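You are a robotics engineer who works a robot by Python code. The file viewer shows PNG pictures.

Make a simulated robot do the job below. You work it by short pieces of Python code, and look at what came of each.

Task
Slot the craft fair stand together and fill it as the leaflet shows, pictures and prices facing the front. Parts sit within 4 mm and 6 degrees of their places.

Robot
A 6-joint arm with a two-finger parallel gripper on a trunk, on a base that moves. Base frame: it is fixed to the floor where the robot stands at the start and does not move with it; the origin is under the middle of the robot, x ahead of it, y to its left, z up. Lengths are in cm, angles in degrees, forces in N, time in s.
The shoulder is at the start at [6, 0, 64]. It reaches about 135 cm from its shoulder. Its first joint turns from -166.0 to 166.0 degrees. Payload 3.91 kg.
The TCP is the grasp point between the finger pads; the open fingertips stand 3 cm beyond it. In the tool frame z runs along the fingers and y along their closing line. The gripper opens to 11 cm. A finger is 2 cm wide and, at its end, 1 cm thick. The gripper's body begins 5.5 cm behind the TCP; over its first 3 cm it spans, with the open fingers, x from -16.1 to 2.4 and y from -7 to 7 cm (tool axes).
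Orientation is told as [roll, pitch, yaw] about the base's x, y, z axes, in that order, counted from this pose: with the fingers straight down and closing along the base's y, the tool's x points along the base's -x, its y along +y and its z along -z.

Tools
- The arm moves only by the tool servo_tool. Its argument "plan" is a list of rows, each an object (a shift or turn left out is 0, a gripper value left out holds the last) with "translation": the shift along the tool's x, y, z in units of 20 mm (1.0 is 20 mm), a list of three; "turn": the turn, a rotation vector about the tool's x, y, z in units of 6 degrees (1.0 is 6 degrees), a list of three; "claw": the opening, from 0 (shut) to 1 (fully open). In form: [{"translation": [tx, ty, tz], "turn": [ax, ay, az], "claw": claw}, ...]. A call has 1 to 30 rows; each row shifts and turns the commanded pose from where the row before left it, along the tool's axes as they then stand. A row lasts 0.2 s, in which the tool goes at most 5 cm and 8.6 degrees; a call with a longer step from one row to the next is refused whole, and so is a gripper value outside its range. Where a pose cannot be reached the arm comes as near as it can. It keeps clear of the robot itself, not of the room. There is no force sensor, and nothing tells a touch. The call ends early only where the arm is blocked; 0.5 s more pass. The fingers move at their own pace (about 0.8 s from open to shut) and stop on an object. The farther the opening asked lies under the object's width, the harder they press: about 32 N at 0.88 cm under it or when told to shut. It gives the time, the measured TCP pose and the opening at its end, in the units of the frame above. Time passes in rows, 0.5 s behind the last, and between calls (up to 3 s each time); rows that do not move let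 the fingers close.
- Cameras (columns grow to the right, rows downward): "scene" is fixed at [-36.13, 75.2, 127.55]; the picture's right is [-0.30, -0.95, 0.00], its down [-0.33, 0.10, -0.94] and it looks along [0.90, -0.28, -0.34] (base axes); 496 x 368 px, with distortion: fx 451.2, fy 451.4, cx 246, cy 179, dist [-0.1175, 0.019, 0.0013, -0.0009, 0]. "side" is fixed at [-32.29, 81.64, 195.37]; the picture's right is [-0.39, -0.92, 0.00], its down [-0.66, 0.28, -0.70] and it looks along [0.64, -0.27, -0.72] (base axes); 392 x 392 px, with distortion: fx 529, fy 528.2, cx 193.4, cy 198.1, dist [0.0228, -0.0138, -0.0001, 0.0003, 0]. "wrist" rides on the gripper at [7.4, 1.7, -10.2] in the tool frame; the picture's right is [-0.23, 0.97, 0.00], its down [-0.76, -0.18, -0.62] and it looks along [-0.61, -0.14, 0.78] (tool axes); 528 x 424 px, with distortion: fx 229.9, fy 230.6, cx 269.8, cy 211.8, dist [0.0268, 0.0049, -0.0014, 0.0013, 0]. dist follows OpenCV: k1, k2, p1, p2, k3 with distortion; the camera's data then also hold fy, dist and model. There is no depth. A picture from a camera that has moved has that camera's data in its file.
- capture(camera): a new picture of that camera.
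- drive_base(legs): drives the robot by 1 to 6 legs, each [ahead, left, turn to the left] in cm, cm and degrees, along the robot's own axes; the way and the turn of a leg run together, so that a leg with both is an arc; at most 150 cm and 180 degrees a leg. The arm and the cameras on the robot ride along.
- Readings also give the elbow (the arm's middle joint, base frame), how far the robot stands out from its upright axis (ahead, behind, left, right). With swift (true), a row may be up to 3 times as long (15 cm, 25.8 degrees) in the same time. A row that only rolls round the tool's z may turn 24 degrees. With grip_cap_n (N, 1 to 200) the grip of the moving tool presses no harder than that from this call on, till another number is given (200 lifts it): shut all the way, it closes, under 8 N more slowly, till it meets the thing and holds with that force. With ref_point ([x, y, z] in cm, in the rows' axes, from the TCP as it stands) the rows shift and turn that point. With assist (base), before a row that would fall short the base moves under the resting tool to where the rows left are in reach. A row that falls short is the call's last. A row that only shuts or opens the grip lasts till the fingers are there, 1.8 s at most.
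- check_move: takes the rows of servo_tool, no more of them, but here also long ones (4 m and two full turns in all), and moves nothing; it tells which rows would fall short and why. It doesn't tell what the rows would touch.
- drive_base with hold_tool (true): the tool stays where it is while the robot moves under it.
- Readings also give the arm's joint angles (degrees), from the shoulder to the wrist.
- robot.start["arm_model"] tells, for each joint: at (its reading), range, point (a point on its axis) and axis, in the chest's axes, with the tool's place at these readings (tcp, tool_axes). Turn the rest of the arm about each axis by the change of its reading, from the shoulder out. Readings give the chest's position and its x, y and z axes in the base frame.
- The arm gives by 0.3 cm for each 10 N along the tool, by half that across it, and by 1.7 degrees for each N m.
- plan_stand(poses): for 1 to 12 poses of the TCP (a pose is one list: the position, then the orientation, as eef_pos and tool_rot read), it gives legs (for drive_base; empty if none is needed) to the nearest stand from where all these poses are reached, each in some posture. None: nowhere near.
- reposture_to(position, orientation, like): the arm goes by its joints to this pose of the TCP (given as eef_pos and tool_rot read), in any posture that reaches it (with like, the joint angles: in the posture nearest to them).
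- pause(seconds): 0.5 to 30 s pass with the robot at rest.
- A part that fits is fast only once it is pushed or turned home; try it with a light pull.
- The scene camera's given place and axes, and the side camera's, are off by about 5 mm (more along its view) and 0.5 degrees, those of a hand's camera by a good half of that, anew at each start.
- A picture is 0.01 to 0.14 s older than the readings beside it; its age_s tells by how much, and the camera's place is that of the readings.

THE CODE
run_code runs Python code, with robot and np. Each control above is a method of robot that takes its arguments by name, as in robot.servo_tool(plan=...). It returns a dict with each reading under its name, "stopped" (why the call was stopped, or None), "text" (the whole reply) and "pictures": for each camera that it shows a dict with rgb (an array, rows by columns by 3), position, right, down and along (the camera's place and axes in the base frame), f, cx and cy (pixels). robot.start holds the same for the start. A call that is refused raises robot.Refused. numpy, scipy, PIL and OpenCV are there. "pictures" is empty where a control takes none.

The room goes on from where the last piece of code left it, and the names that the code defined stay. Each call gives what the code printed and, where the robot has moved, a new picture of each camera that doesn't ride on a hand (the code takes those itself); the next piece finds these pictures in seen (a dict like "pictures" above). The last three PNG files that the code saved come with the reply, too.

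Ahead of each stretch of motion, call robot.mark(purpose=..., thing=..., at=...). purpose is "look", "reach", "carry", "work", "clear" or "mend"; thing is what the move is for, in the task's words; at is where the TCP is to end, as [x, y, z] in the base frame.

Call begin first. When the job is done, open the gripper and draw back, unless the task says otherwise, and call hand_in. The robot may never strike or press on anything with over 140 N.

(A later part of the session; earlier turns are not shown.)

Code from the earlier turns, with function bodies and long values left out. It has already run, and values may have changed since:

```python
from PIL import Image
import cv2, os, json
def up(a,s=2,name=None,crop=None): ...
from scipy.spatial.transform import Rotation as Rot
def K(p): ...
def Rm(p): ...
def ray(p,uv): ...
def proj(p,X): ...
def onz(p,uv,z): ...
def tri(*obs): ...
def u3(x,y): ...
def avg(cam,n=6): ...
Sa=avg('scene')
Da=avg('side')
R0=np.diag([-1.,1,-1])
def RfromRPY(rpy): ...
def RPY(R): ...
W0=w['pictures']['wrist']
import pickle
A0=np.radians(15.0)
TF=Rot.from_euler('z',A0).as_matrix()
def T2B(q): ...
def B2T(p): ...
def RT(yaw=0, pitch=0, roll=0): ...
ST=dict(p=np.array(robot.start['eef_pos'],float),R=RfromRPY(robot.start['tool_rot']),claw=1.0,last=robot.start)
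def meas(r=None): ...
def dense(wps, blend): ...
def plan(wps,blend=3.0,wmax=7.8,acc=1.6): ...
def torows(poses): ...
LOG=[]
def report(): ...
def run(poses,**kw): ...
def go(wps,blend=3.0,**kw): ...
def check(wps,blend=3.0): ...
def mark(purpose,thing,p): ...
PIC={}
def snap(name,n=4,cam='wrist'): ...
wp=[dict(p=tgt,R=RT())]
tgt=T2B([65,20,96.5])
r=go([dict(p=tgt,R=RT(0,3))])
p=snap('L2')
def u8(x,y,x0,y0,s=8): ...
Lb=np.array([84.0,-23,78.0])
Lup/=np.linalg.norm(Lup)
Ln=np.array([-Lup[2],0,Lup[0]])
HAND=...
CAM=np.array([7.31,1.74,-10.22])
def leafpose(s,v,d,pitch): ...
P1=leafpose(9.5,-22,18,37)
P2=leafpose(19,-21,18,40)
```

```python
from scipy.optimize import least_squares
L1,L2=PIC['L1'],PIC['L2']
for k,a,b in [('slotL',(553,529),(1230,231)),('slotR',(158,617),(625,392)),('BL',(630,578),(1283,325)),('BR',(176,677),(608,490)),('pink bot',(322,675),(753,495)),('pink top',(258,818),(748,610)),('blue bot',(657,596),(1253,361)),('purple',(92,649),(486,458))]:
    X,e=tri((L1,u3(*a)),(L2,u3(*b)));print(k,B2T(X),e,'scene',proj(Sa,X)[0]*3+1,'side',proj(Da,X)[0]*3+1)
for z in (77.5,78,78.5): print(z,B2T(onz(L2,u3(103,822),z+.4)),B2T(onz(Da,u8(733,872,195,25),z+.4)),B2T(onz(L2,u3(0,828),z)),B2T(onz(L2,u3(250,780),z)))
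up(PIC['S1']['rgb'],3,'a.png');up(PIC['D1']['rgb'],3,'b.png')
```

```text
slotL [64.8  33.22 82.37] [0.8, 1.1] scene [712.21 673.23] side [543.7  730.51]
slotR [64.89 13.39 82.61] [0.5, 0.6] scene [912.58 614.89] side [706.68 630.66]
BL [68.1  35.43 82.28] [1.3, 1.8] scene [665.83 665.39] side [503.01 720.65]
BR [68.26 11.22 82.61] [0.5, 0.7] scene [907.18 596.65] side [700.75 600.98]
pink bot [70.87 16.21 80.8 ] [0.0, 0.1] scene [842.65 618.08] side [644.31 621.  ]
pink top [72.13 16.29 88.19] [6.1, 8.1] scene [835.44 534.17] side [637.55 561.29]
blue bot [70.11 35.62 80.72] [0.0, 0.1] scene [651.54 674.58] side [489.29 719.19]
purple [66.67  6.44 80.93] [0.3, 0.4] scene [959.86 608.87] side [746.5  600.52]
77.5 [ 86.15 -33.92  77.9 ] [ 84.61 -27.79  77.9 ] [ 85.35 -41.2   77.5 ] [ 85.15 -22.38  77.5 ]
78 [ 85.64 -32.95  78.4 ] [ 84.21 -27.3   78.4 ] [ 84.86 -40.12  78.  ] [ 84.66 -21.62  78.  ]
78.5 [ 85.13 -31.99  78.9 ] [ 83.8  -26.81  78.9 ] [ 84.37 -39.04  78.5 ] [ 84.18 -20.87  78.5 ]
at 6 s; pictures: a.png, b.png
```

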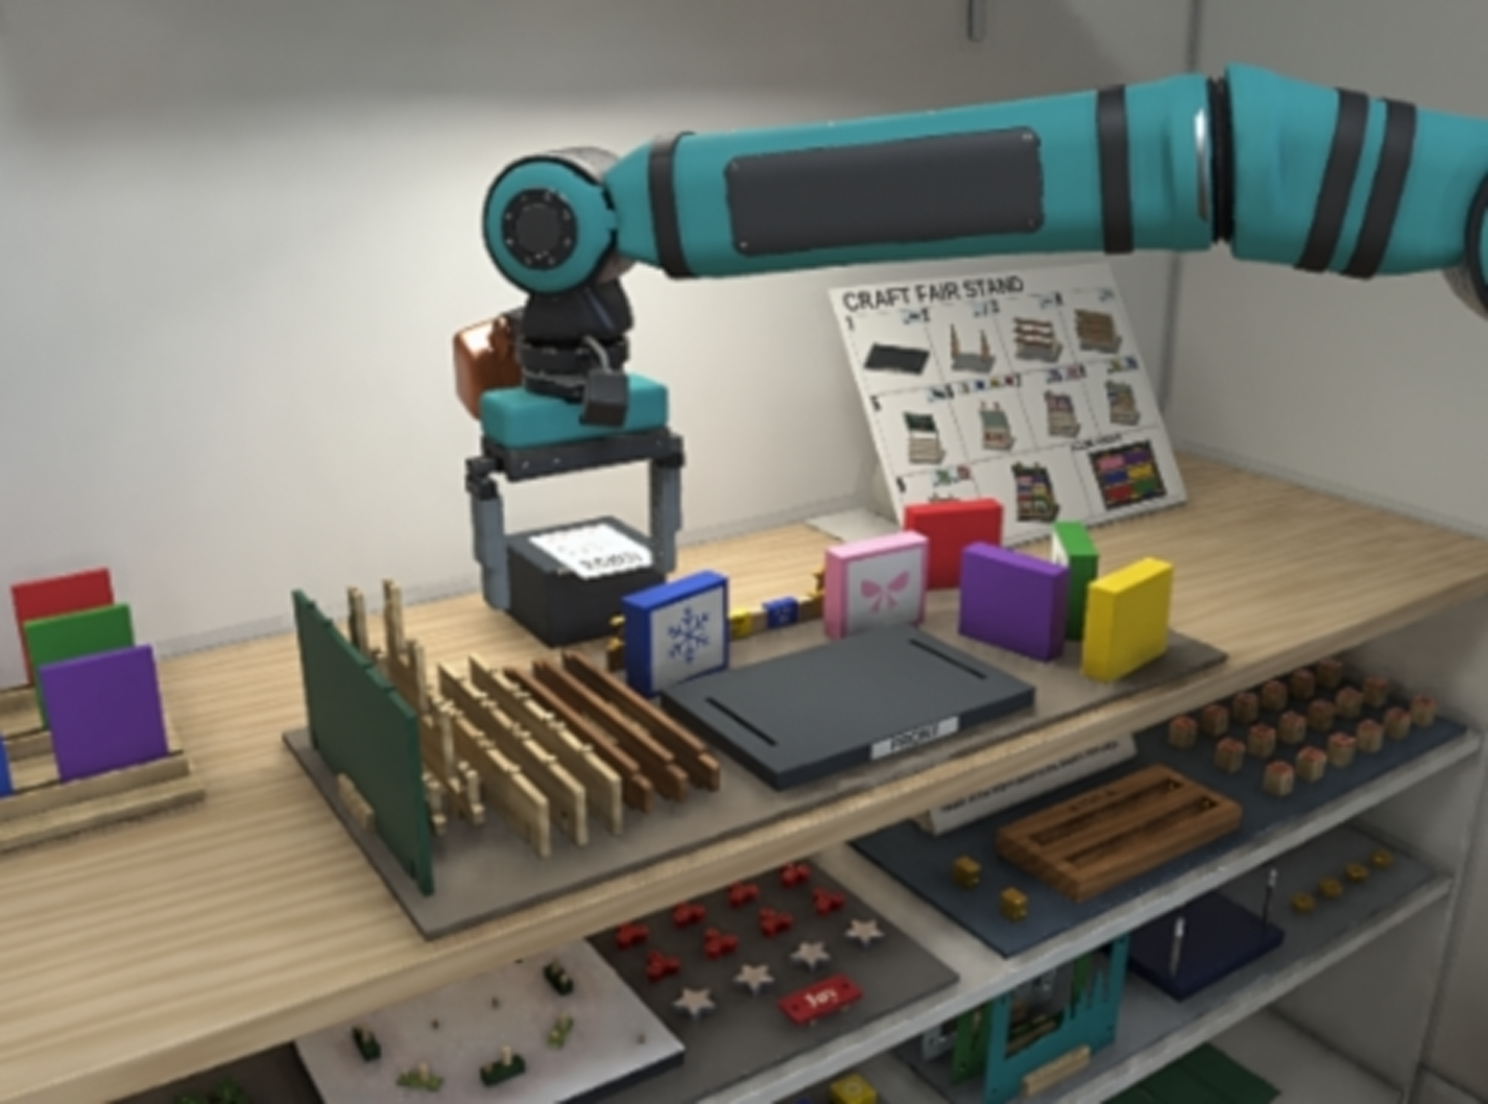

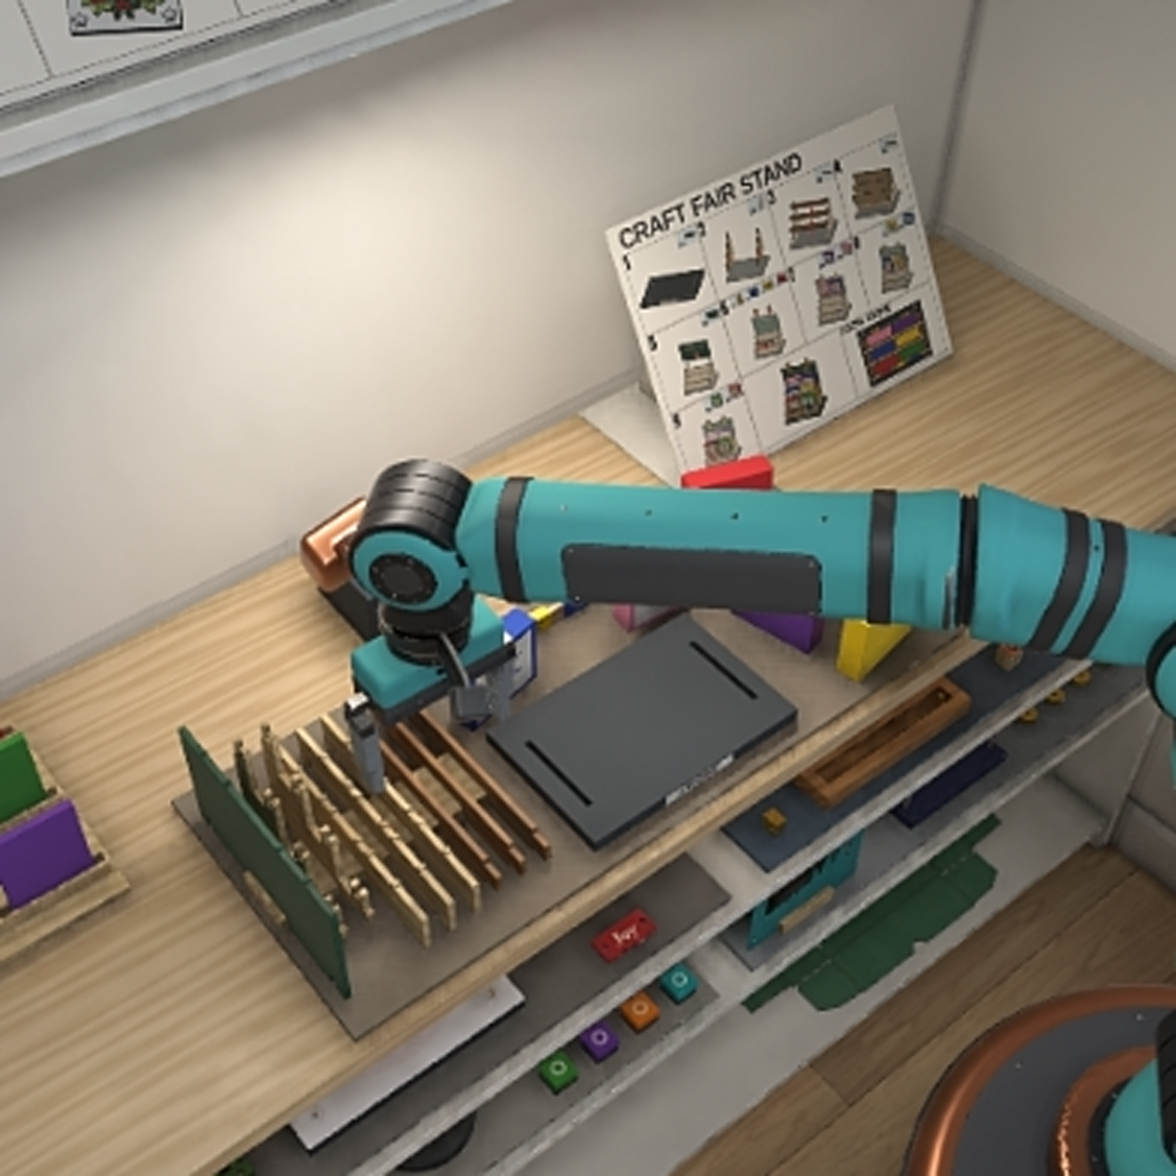

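```python
def corr(p,d):
    q=dict(p);M=Rm(p);M2=Rot.from_rotvec(np.radians(d[3:])).as_matrix()@M
    q['position']=np.array(p['position'])+M.T@d[:3];q['right'],q['down'],q['along']=M2;return q
def pj(p,X):
    C=(np.atleast_2d(X)-p['position'])@np.array([p['right'],p['down'],p['along']]).T
    x=C[:,0]/C[:,2];y=C[:,1]/C[:,2];k1,k2,p1,p2,k3=p['dist'];r2=x*x+y*y;f=1+k1*r2+k2*r2*r2
    return np.c_[p['f']*(x*f+2*p1*x*y+p2*(r2+2*x*x))+p['cx'],p['fy']*(y*f+p1*(r2+2*y*y)+2*p2*x*y)+p['cy']]
OBS={}
def ob(pt,**kw):
    for v,uv in kw.items(): OBS.setdefault(pt,{})[v]=u3(*uv)
ob('BL',L1=(630,578),L2=(1283,325),S1=(662,690),D1=(487,735))
ob('BR',L1=(176,677),L2=(608,490),S1=(912,626),D1=(690,617))
ob('FL',L1=(432,179),S1=(782,773),D1=(597,838))
ob('FR',S1=(1034,690),D1=(796,707))
ob('sLb',L1=(553,529),L2=(1230,231),S1=(711,698),D1=(529,742))
ob('sRb',L1=(158,617),L2=(625,392),S1=(913,641),D1=(694,643))
ob('sLf',L1=(435,313),S1=(773,744),D1=(589,804))
ob('sRf',L2=(481,57),S1=(983,676),D1=(754,697))
ob('pinkb',L1=(322,675),L2=(753,495),D1=(628,630))
ob('blueb',L1=(657,596),L2=(1253,361))
ob('purpb',L1=(92,649),L2=(486,458),S1=(961,634),D1=(732,611))
ob('lTL',S1=(829,289),D1=(606,232));ob('lTR',S1=(1107,262),D1=(892,105));ob('lBR',S1=(1187,499),D1=(953,355))
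ob('mFL',S1=(428,934),D1=(357,1034));ob('mBL',S1=(283,735),D1=(173,803))
OBS['lmid']={'L2':u3(103,822),'D1':u8(733,872,195,25)}
FIX=[('S1','w0',(0,6,3),(630,645)),('S1','w0',(0,-6,3),(920,609)),('D1','w0',(0,6,3),(549,1068)),('S1','L1',(0,6,3),(498,606)),('D1','L1',(0,6,3),(376,787))]
CAL=dict(w=np.zeros(6),S=np.zeros(6),D=np.zeros(6),v={})
def cam(n,C=None):
    C=C or CAL;p=PIC[n] if isinstance(n,str) else n
    k='S' if p['f']>440 and p['f']<460 else 'D' if p['f']>500 else 'w'
    d=C[k]+(C['v'].get(n,0) if isinstance(n,str) else 0)
    return corr(p,d)
def BA(sv=(.04,.06),extra=None,verbose=True):
    names=[k for k in OBS if len(OBS[k])>=2]
    views=sorted({v for k in names for v in OBS[k] if PIC[v]['f']<300})
    X0=np.array([tri(*[(cam(v),uv) for v,uv in OBS[k].items()])[0] for k in names])
    def unp(x): return dict(w=x[:6],S=x[6:12],D=x[12:18],v={v:x[18+6*i:24+6*i] for i,v in enumerate(views)}),x[18+6*len(views):].reshape(-1,3)
    allv=sorted({v for k in names for v in OBS[k]})
    idx={v:[i for i,k in enumerate(names) if v in OBS[k]] for v in allv};uvs={v:np.array([OBS[names[i]][v] for i in idx[v]]) for v in allv}
    def f(x):
        C,X=unp(x);r=[((pj(cam(v,C),X[idx[v]])-uvs[v])/.4).ravel() for v in allv]
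        for v,t,q,uv in FIX: r.append((pj(cam(v,C),PIC[t]['tcp']+PIC[t]['R']@np.array(q,float))[0]-u3(*uv))/1.5)
        r+= [C['w']/np.r_[[.3]*3,[.3]*3],C['S']/np.r_[.5,.5,1,[.5]*3],C['D']/np.r_[.5,.5,1,[.5]*3]]+[d/np.r_[[sv[0]]*3,[sv[1]]*3] for d in C['v'].values()]
        if extra: r.append(extra(C,dict(zip(names,X))))
        return np.concatenate(r)
    s=least_squares(f,np.r_[CAL['w'],CAL['S'],CAL['D'],np.zeros(6*len(views)),X0.ravel()],loss='soft_l1',f_scale=2)
    C,X=unp(s.x);CAL.update(C);sd=np.sqrt(np.diag(np.linalg.inv(s.jac.T@s.jac)))
    print('w',C['w'],'+-',sd[:6],'\nS',C['S'],'D',C['D'])
    for v in views: print(v,C['v'][v])
    PT=dict(zip(names,X))
    if verbose:
        for k in names: print(k,B2T(PT[k]),{v:round(float(np.linalg.norm(pj(cam(v),PT[k])[0]-uv)),1) for v,uv in OBS[k].items()})
    return PT
PT=BA()
```

```text
w [ 0.02  0.07  0.03  0.03 -0.29  0.11] +- [0.18 0.2  0.26 0.26 0.21 0.16] 
S [ 0.17 -0.19  0.91 -0.94  0.13  0.15] D [ 0.09 -0.31 -0.2  -0.31 -0.37  0.43]
L1 [ 0.    0.01  0.01  0.   -0.01 -0.01]
L2 [-0.   -0.01 -0.01 -0.   -0.    0.02]
BL [68.26 35.61 82.28] {'L1': 1.2, 'L2': 0.7, 'S1': 0.3, 'D1': 1.2}
BR [68.57 11.12 82.28] {'L1': 0.4, 'L2': 0.9, 'S1': 1.5, 'D1': 1.3}
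FL [52.48 35.38 82.4 ] {'L1': 0.5, 'S1': 0.8, 'D1': 1.1}
FR [53.35 10.79 82.  ] {'S1': 0.0, 'D1': 0.0}
sLb [64.91 33.35 82.4 ] {'L1': 0.4, 'L2': 0.2, 'S1': 0.4, 'D1': 0.2}
sRb [65.13 13.42 82.46] {'L1': 0.1, 'L2': 0.1, 'S1': 0.1, 'D1': 0.3}
sLf [55.94 33.45 82.62] {'L1': 0.3, 'S1': 0.6, 'D1': 0.2}
sRf [56.15 13.47 82.81] {'L2': 0.3, 'S1': 0.7, 'D1': 0.5}
pinkb [71.13 16.32 80.69] {'L1': 0.3, 'L2': 0.7, 'D1': 1.2}
blueb [70.19 35.8  80.73] {'L1': 0.6, 'L2': 0.4}
purpb [66.96  6.45 80.78] {'L1': 0.2, 'L2': 0.3, 'S1': 0.4, 'D1': 0.6}
lTL [ 97.71  -0.99 106.45] {'S1': 0.1, 'D1': 0.1}
lTR [ 98.3  -42.67 106.59] {'S1': 0.1, 'D1': 0.1}
lBR [ 82.87 -42.67  80.93] {'S1': 0.2, 'D1': 0.2}
mFL [50.71 61.2  80.12] {'S1': 0.3, 'D1': 0.4}
mBL [80.02 61.99 80.4 ] {'S1': 0.1, 'D1': 0.1}
lmid [ 83.11 -27.36  81.13] {'L2': 0.0, 'D1': 0.1}
at 6 s; pictures: none, as the robot has not moved
```

```python
Lb=np.array([82.8,-22,80.7]);Lup=np.array([15.4,0,25.7]);Lup/=np.linalg.norm(Lup);Ln=np.array([-Lup[2],0,Lup[0]])
P1=leafpose(9.5,-22.5,18.3,37);P2=leafpose(19,-20,18.3,40)
wp=[dict(p=T2B([72,-8,98.5]),R=RT(0,25),b=8),dict(p=P1[0],R=P1[1])]
for p_,R_,c in plan(wp):
    H=B2T(p_+HAND@R_.T);print(B2T(p_),((H-Lb)@Ln).min().round(1),H[:,2].min().round(1))
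mark('look','leaflet',P1[0])
r=go(wp)
p=snap('F1',8);up(p['rgb'][:290][::-1,::-1],3,'a.png')
```

```text
tcp [ 83.97 -24.24  94.49] clear [ 3.7  2.9  3.7  2.9 12.1 12.1  5.1  5.1 12.7 17.3] minz 91.5 v -31.2 -17.2
tcp [ 89.04 -21.74 103.27] clear [ 3.7  3.1  3.7  3.1 12.2 12.2  6.2  6.2 13.9 17.1] minz 100.3 v -28.7 -14.7
[65.37 18.51 96.61] 13.1 93.5
[66.11 15.57 96.82] 13.2 93.7
[67.09 11.65 97.1 ] 13.2 94.0
[68.07  7.71 97.38] 13.3 94.2
[69.06  3.76 97.66] 13.5 94.5
[70.05 -0.19 97.94] 13.6 94.8
[71.22 -4.09 98.09] 13.5 94.9
[72.78 -7.85 97.96] 12.9 94.8
[ 74.71 -11.42  97.53] 11.9 94.4
[ 76.97 -14.74  96.84] 10.2 93.7
[ 79.34 -17.96  96.04] 7.7 93.0
[ 81.65 -21.09  95.27] 5.3 92.2
[ 83.25 -23.26  94.73] 3.7 91.7
[ 83.97 -24.24  94.49] 2.9 91.5
t 9.8  TCP(table) [ 83.98 -24.23  94.64] err(table) [0.01 0.01 0.15] rot err(table) [ 0.24 -0.1   0.28] grip 11.0 J [4.1, 10.4, 0.0, 95.1, 18.4, 40.2, -29.7]
at 10 s; pictures: scene, side, a.png
```

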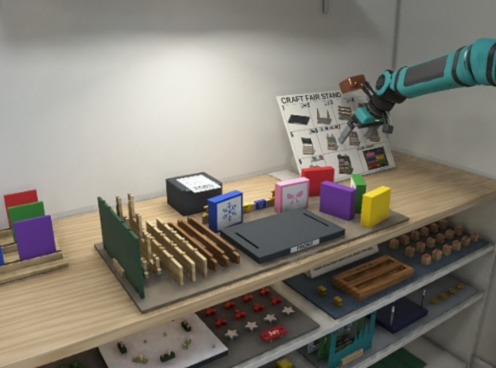

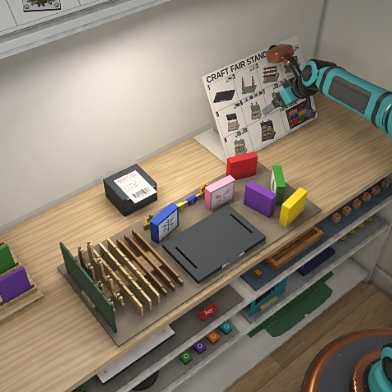

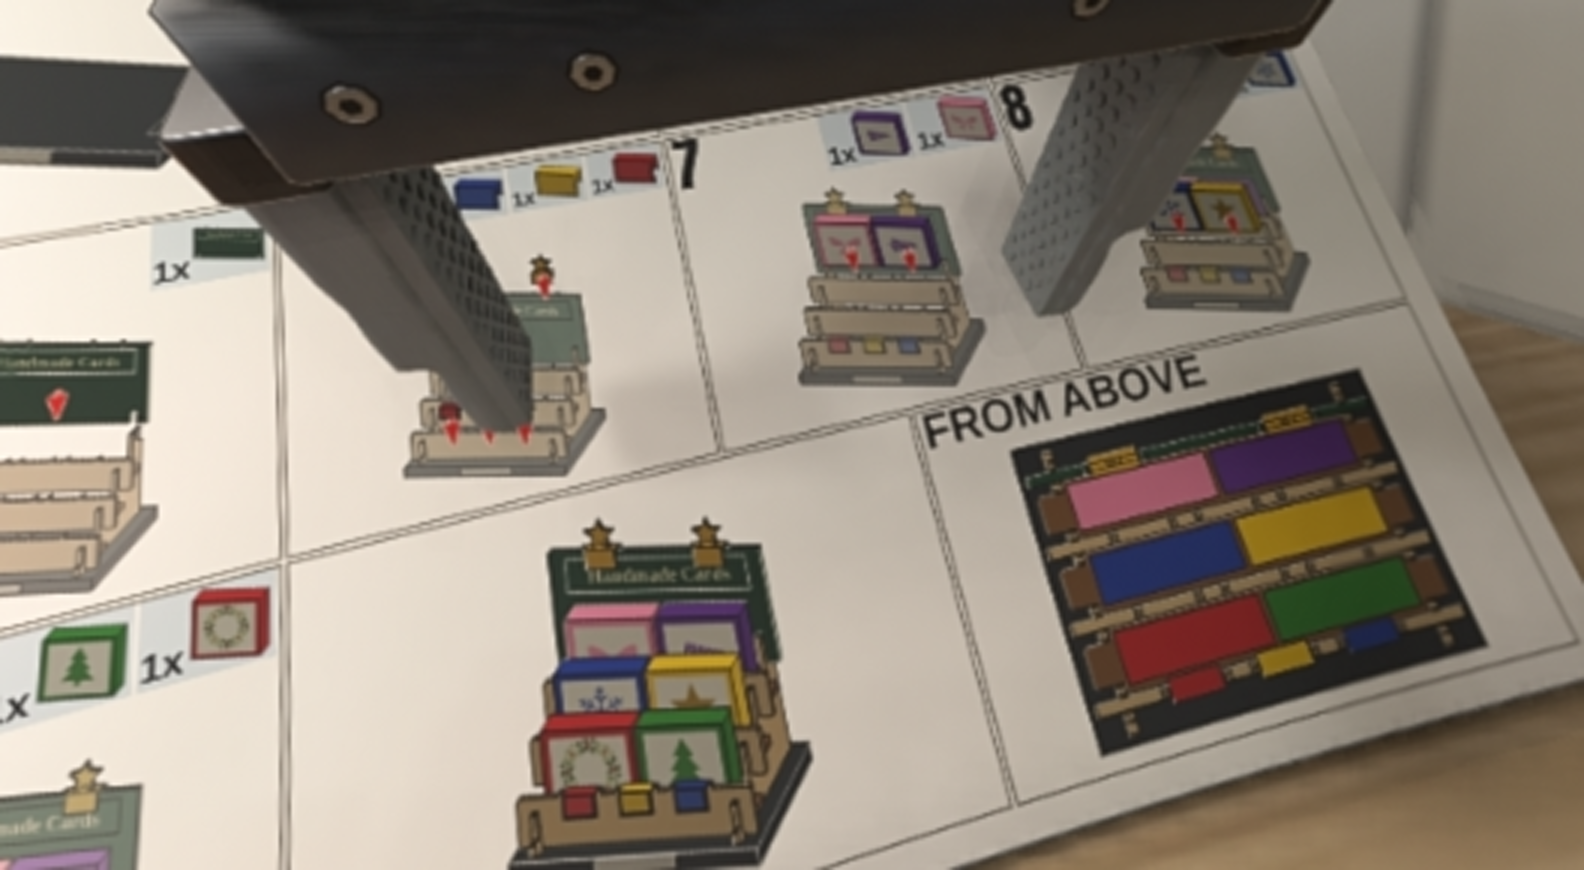

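```python
def rect(n,o,ex,ey,W,H,s):
    # picture n laid on the plane o+ex*a+ey*b (table axes); a right, b down, s px per cm
    c=cam(n);a,b=np.meshgrid(np.arange(int(W*s))/s,np.arange(int(H*s))/s)
    X=(np.array(o,float)+a[...,None]*np.array(ex,float)+b[...,None]*np.array(ey,float)).reshape(-1,3)@TF.T
    uv=pj(c,X).reshape(*a.shape,2).astype(np.float32)
    dep=((X-c['position'])@c['along']).reshape(a.shape);uv[dep<1]=-10
    return cv2.remap(c['rgb'],uv[...,0],uv[...,1],cv2.INTER_CUBIC)
def save(n,a): Image.fromarray(a).save(n)
save('a.png',rect('F1',Lb+Lup*11+[0,22-27,0],(0,-1,0),-Lup,16,11,95))
save('b.png',rect('F1',Lb+Lup*10.5+[0,22-14,0],(0,-1,0),-Lup,11,10.5,110))
P2=leafpose(20.5,-20.5,18.3,45)
mark('look','leaflet',P2[0])
r=go([dict(p=P2[0],R=P2[1])])
p=snap('F2',8);up(p['rgb'][:290][::-1,::-1],3,'c.png')
```

```text
tcp [ 90.04 -22.24 105.63] clear [ 3.9  3.5  3.9  3.5 12.5 12.5  8.   8.  16.1 16.8] minz 102.8 v -29.2 -15.2
t 11.4  TCP(table) [ 90.   -22.22 105.76] err(table) [-0.04  0.02  0.13] rot err(table) [ 0.28 -0.   -0.02] grip 11.0 J [1.5, 12.4, 0.0, 82.7, 17.7, 42.2, -25.0]
at 11 s; pictures: scene, side, a.png, b.png, c.png
```

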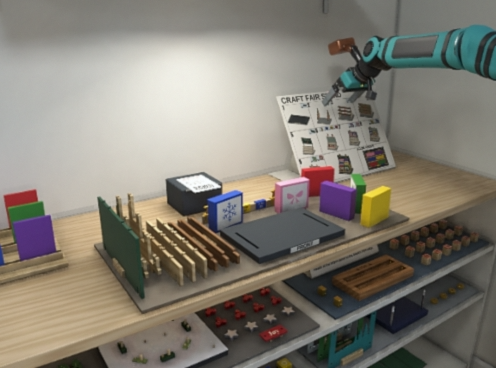

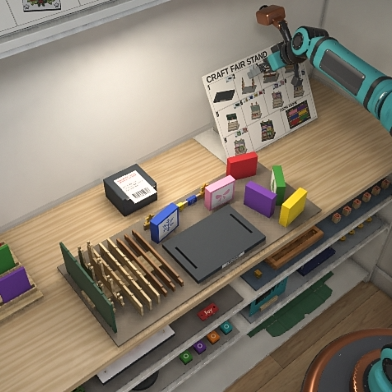

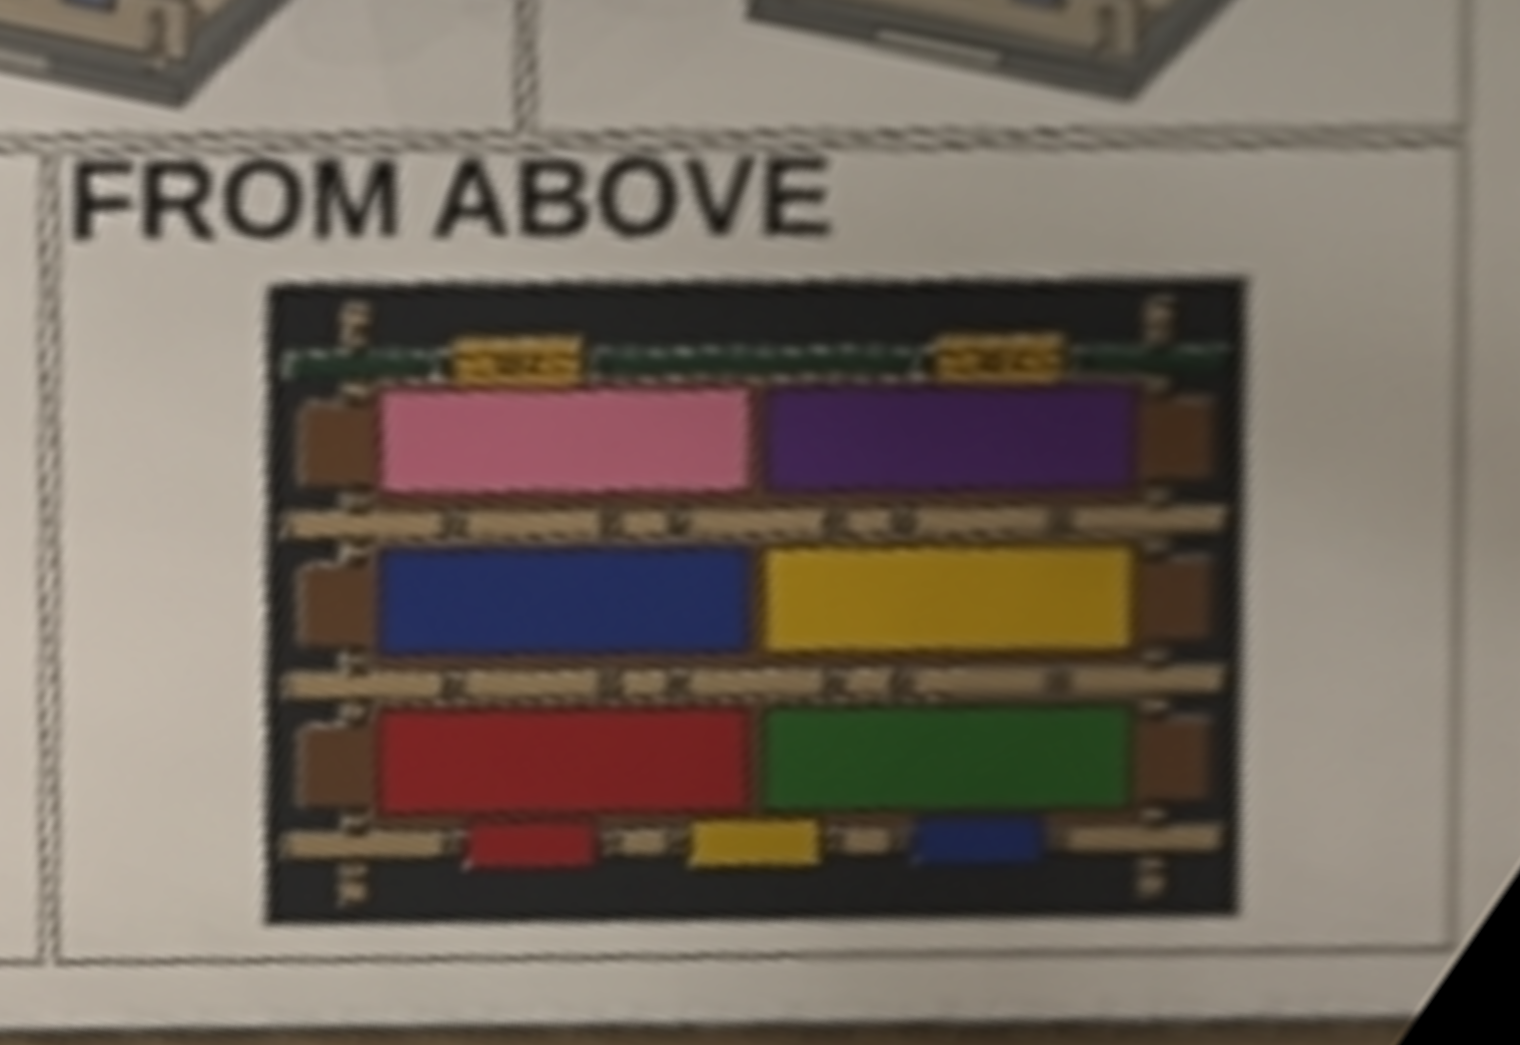

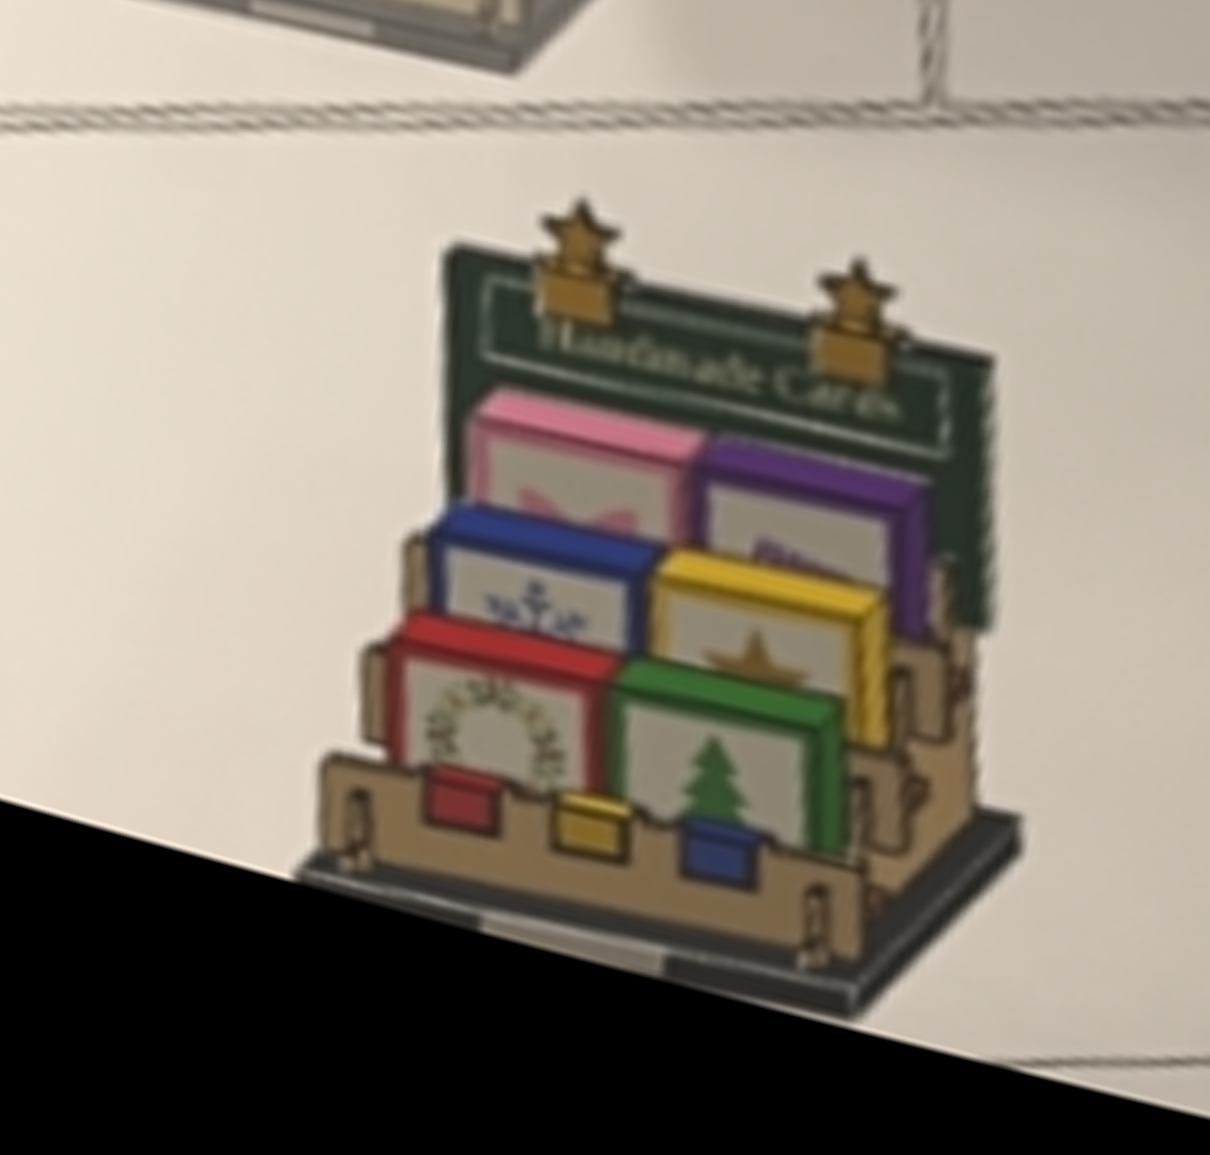

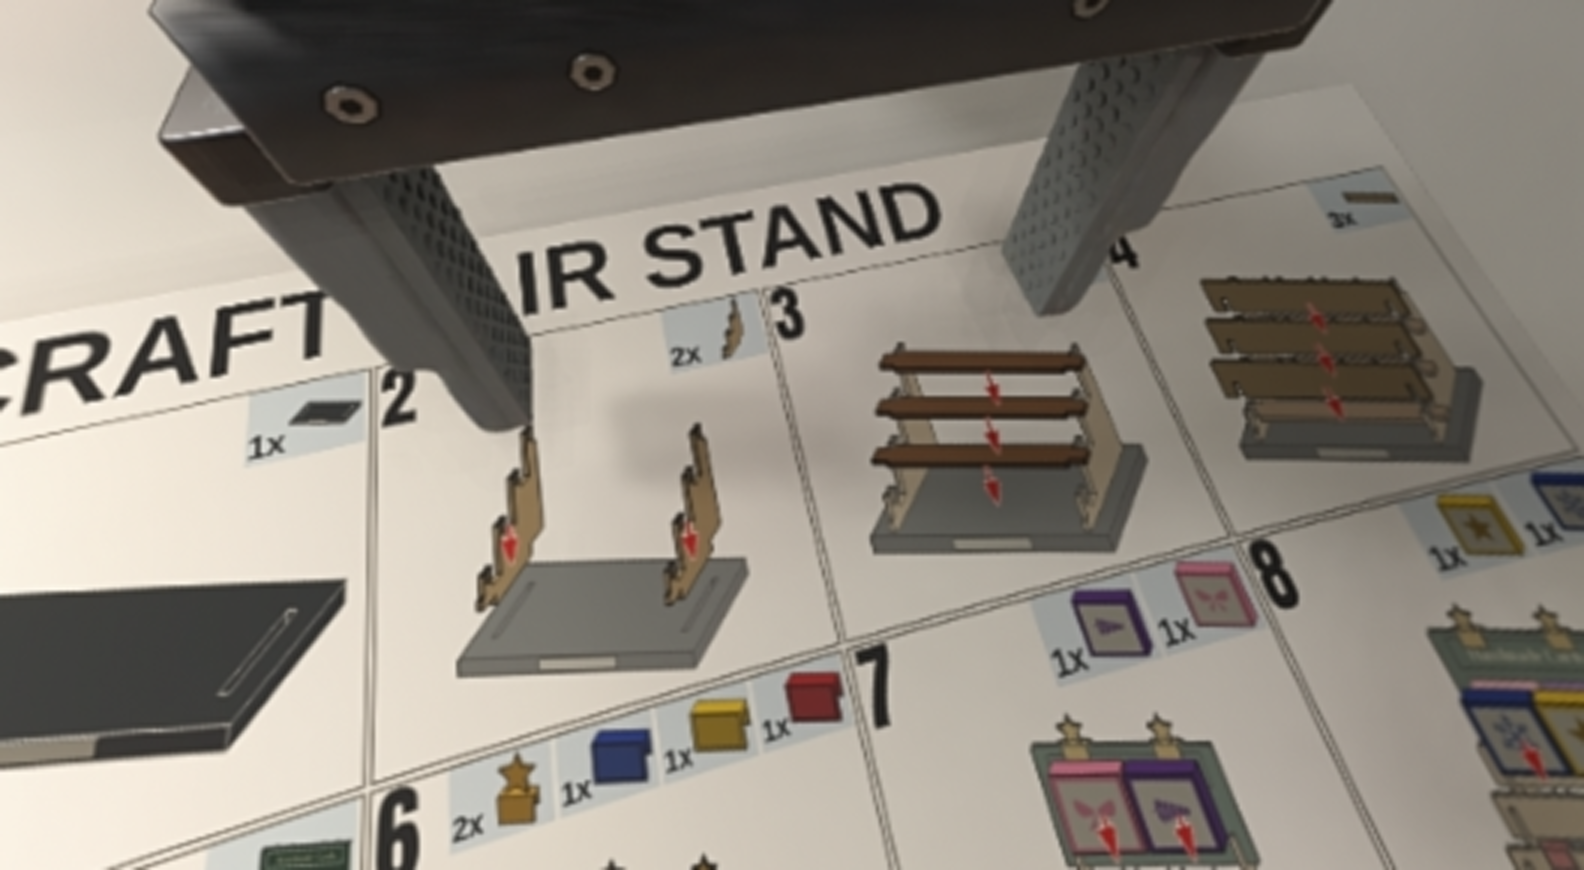

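```python
save('a.png',rect('F2',Lb+Lup*27.5+[0,22-11.5,0],(0,-1,0),-Lup,10.5,9,130))
save('b.png',rect('F2',Lb+Lup*27.5+[0,22-22,0],(0,-1,0),-Lup,20.5,9,80))
save('c.png',rect('F1',Lb+Lup*19+[0,22-2,0],(0,-1,0),-Lup,20.5,9,80))
```

```text
at 11 s; pictures: a.png, b.png, c.png
```

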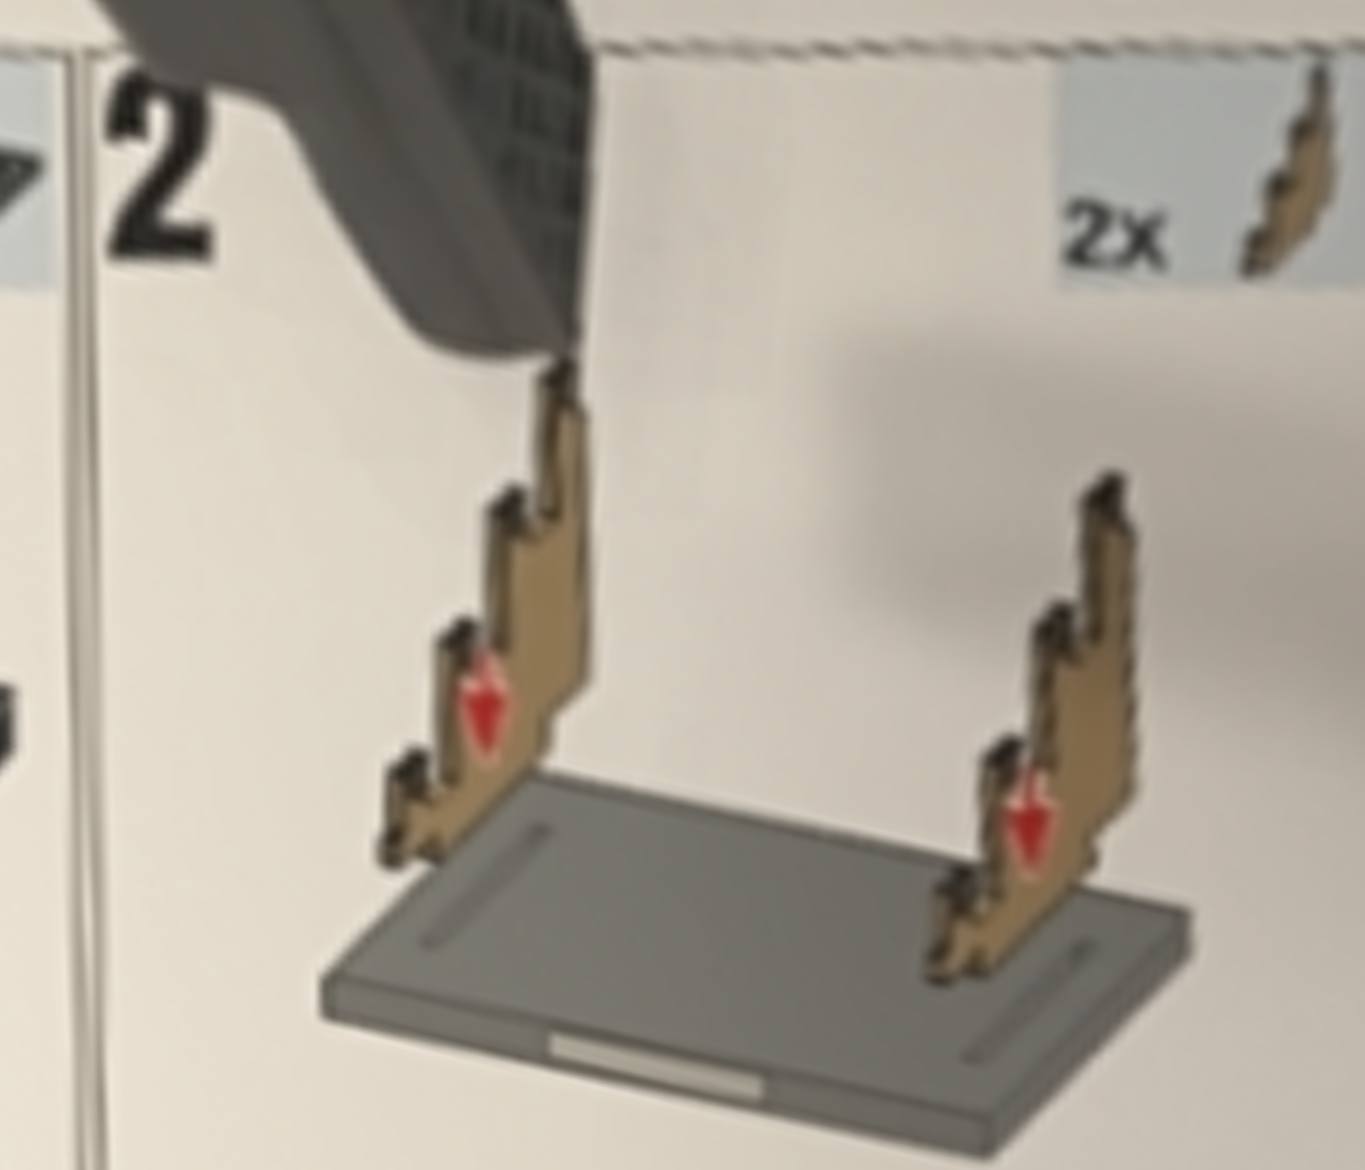

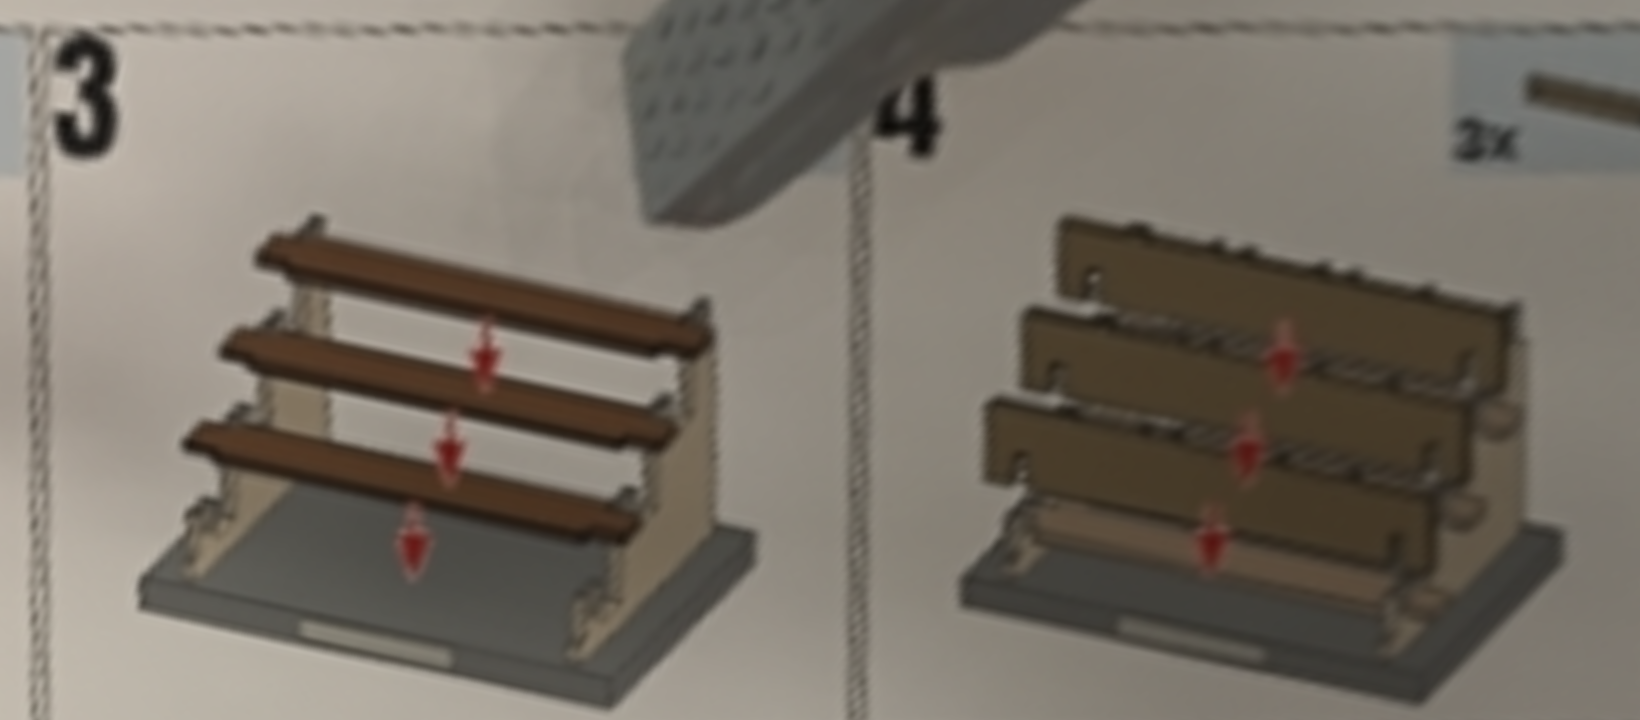

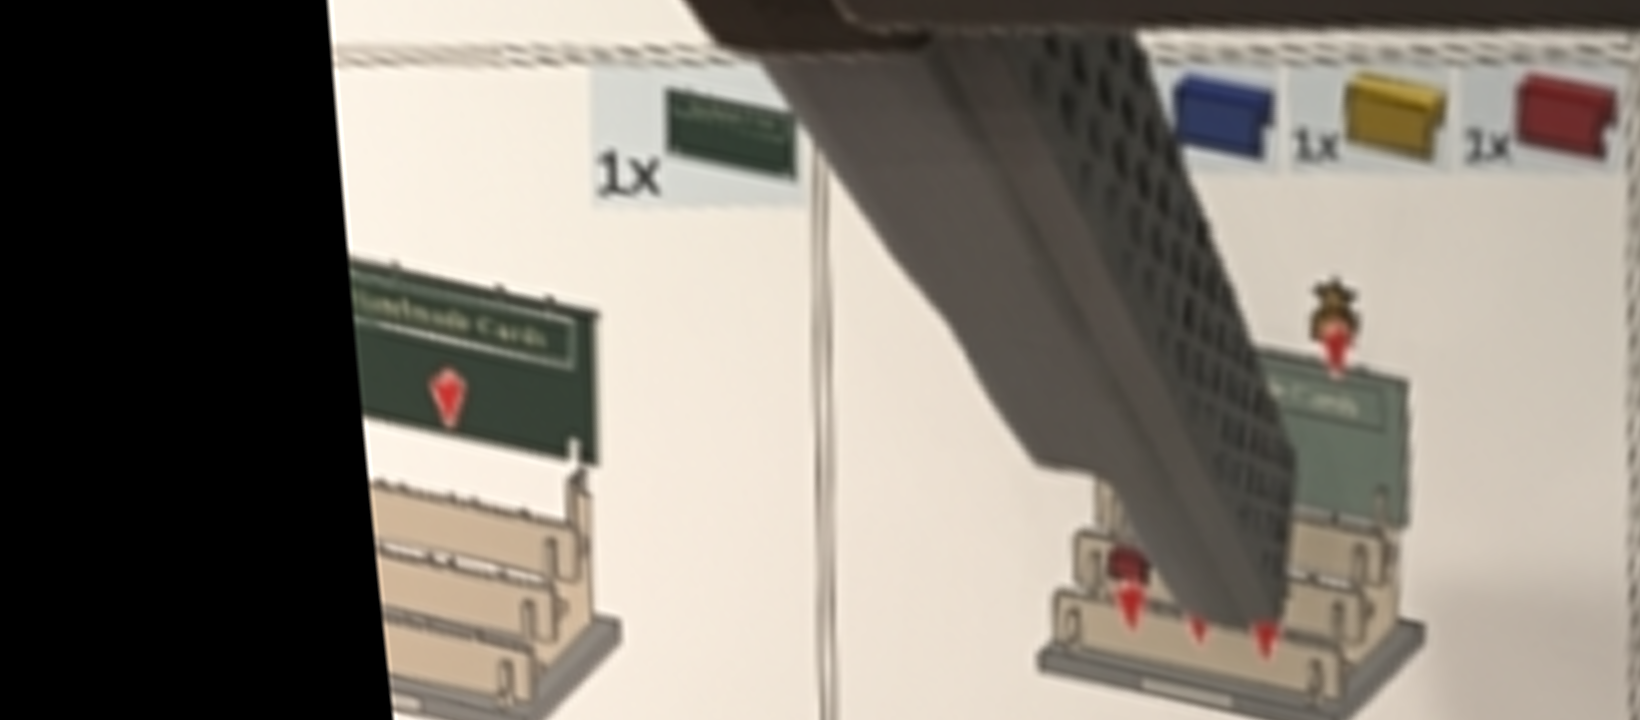

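```python
from PIL import ImageDraw
def view(n,box,s,segs=None,pts=None,name=None,grid=10,gain=1.0,gamma=1.0):
    # enlarged crop with pixel ticks; segs/pts in base axes
    c=cam(n);x0,y0,x1,y1=box
    M=np.array([[1/s,0,x0],[0,1/s,y0]])
    im=cv2.warpAffine(c['rgb'],M,(int((x1-x0)*s),int((y1-y0)*s)),flags=cv2.INTER_CUBIC|cv2.WARP_INVERSE_MAP)
    im=(np.clip(gain*(im/255.)**gamma,0,1)*255).astype(np.uint8)
    if segs is not None:
        for sg in segs:
            a,b=np.array(sg[0],float),np.array(sg[1],float);col=sg[2] if len(sg)>2 else (255,0,0)
            X=a+np.linspace(0,1,12)[:,None]*(b-a);X=X[(X-c['position'])@c['along']>1]
            if len(X)<2: continue
            uv=(pj(c,X)-[x0,y0])*s
            if np.abs(uv).max()>2e4: continue
            cv2.polylines(im,[(uv*16).astype(np.int32)],False,col,1,cv2.LINE_AA,4)
    if pts is not None:
        for q in (pj(c,np.array(pts))-[x0,y0])*s: cv2.circle(im,(int(q[0]),int(q[1])),3,(255,0,255),1,cv2.LINE_AA)
    if grid:
        for x in range(int(np.ceil(x0/grid))*grid,int(x1),grid):
            cv2.putText(im,str(x),(int((x-x0)*s)+2,12),0,.42,(0,255,255),1,cv2.LINE_AA)
            for y in range(int(np.ceil(y0/grid))*grid,int(y1),grid): cv2.circle(im,(int((x-x0)*s),int((y-y0)*s)),1,(0,255,255),-1)
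        for y in range(int(np.ceil(y0/grid))*grid,int(y1),grid): cv2.putText(im,str(y),(1,int((y-y0)*s)+4),0,.42,(0,255,255),1,cv2.LINE_AA)
    if name: save(name,im)
    return im
def toolpose(n):
    p=PIC[n];M=Rm(p);R=M.T@CR;return p['position']-R@CAM,R
CR=np.mean([Rm(PIC[n])@PIC[n]['R'] for n in ('w0','L1','L2','F1','F2')],0);u_,_,vt=np.linalg.svd(CR);CR=u_@vt
print([PIC[n]['R'].T@(PIC[n]['position']-PIC[n]['tcp']) for n in ('w0','L1','L2','F1','F2')]);print(CR.round(4).tolist())
CAM=np.mean([PIC[n]['R'].T@(PIC[n]['position']-PIC[n]['tcp']) for n in ('w0','L1','L2','F1','F2')],0)
def boxsegs(lo,hi):
    C=np.array([[x,y,z] for x in (lo[0],hi[0]) for y in (lo[1],hi[1]) for z in (lo[2],hi[2])],float)
    return [(C[i],C[j]) for i in range(8) for j in range(i+1,8) if bin(i^j).count('1')==1]
def fingers(n,g=None):
    p,R=toolpose(n);g=PIC[n]['grip'] if g is None else g
    return [(p+R@a,p+R@b,(0,255,0)) for s in (1,-1) for a,b in boxsegs((-1,s*g/2,-5.5),(1,s*(g/2+1),3))]
a=view('F2',(90,170,210,290),7,fingers('F2'),gamma=.6);b=view('F2',(340,130,480,250),7,fingers('F2'),gamma=.6);save('a.png',np.hstack([a,b]))
view('S0',(190,110,330,225),10,fingers('w0'),name='b.png')
view('L1',(170,10,420,250),6,name='c.png',grid=20)
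```

```text
[array([  7.31,   1.74, -10.22]), array([  7.3 ,   1.66, -10.21]), array([  7.36,   1.6 , -10.12]), array([  7.32,   1.86, -10.24]), array([  7.38,   1.82, -10.38])]
[[-0.2275, 0.9738, 0.0002], [-0.7615, -0.1778, -0.6233], [-0.607, -0.1419, 0.782]]
at 11 s; pictures: a.png, b.png, c.png
```

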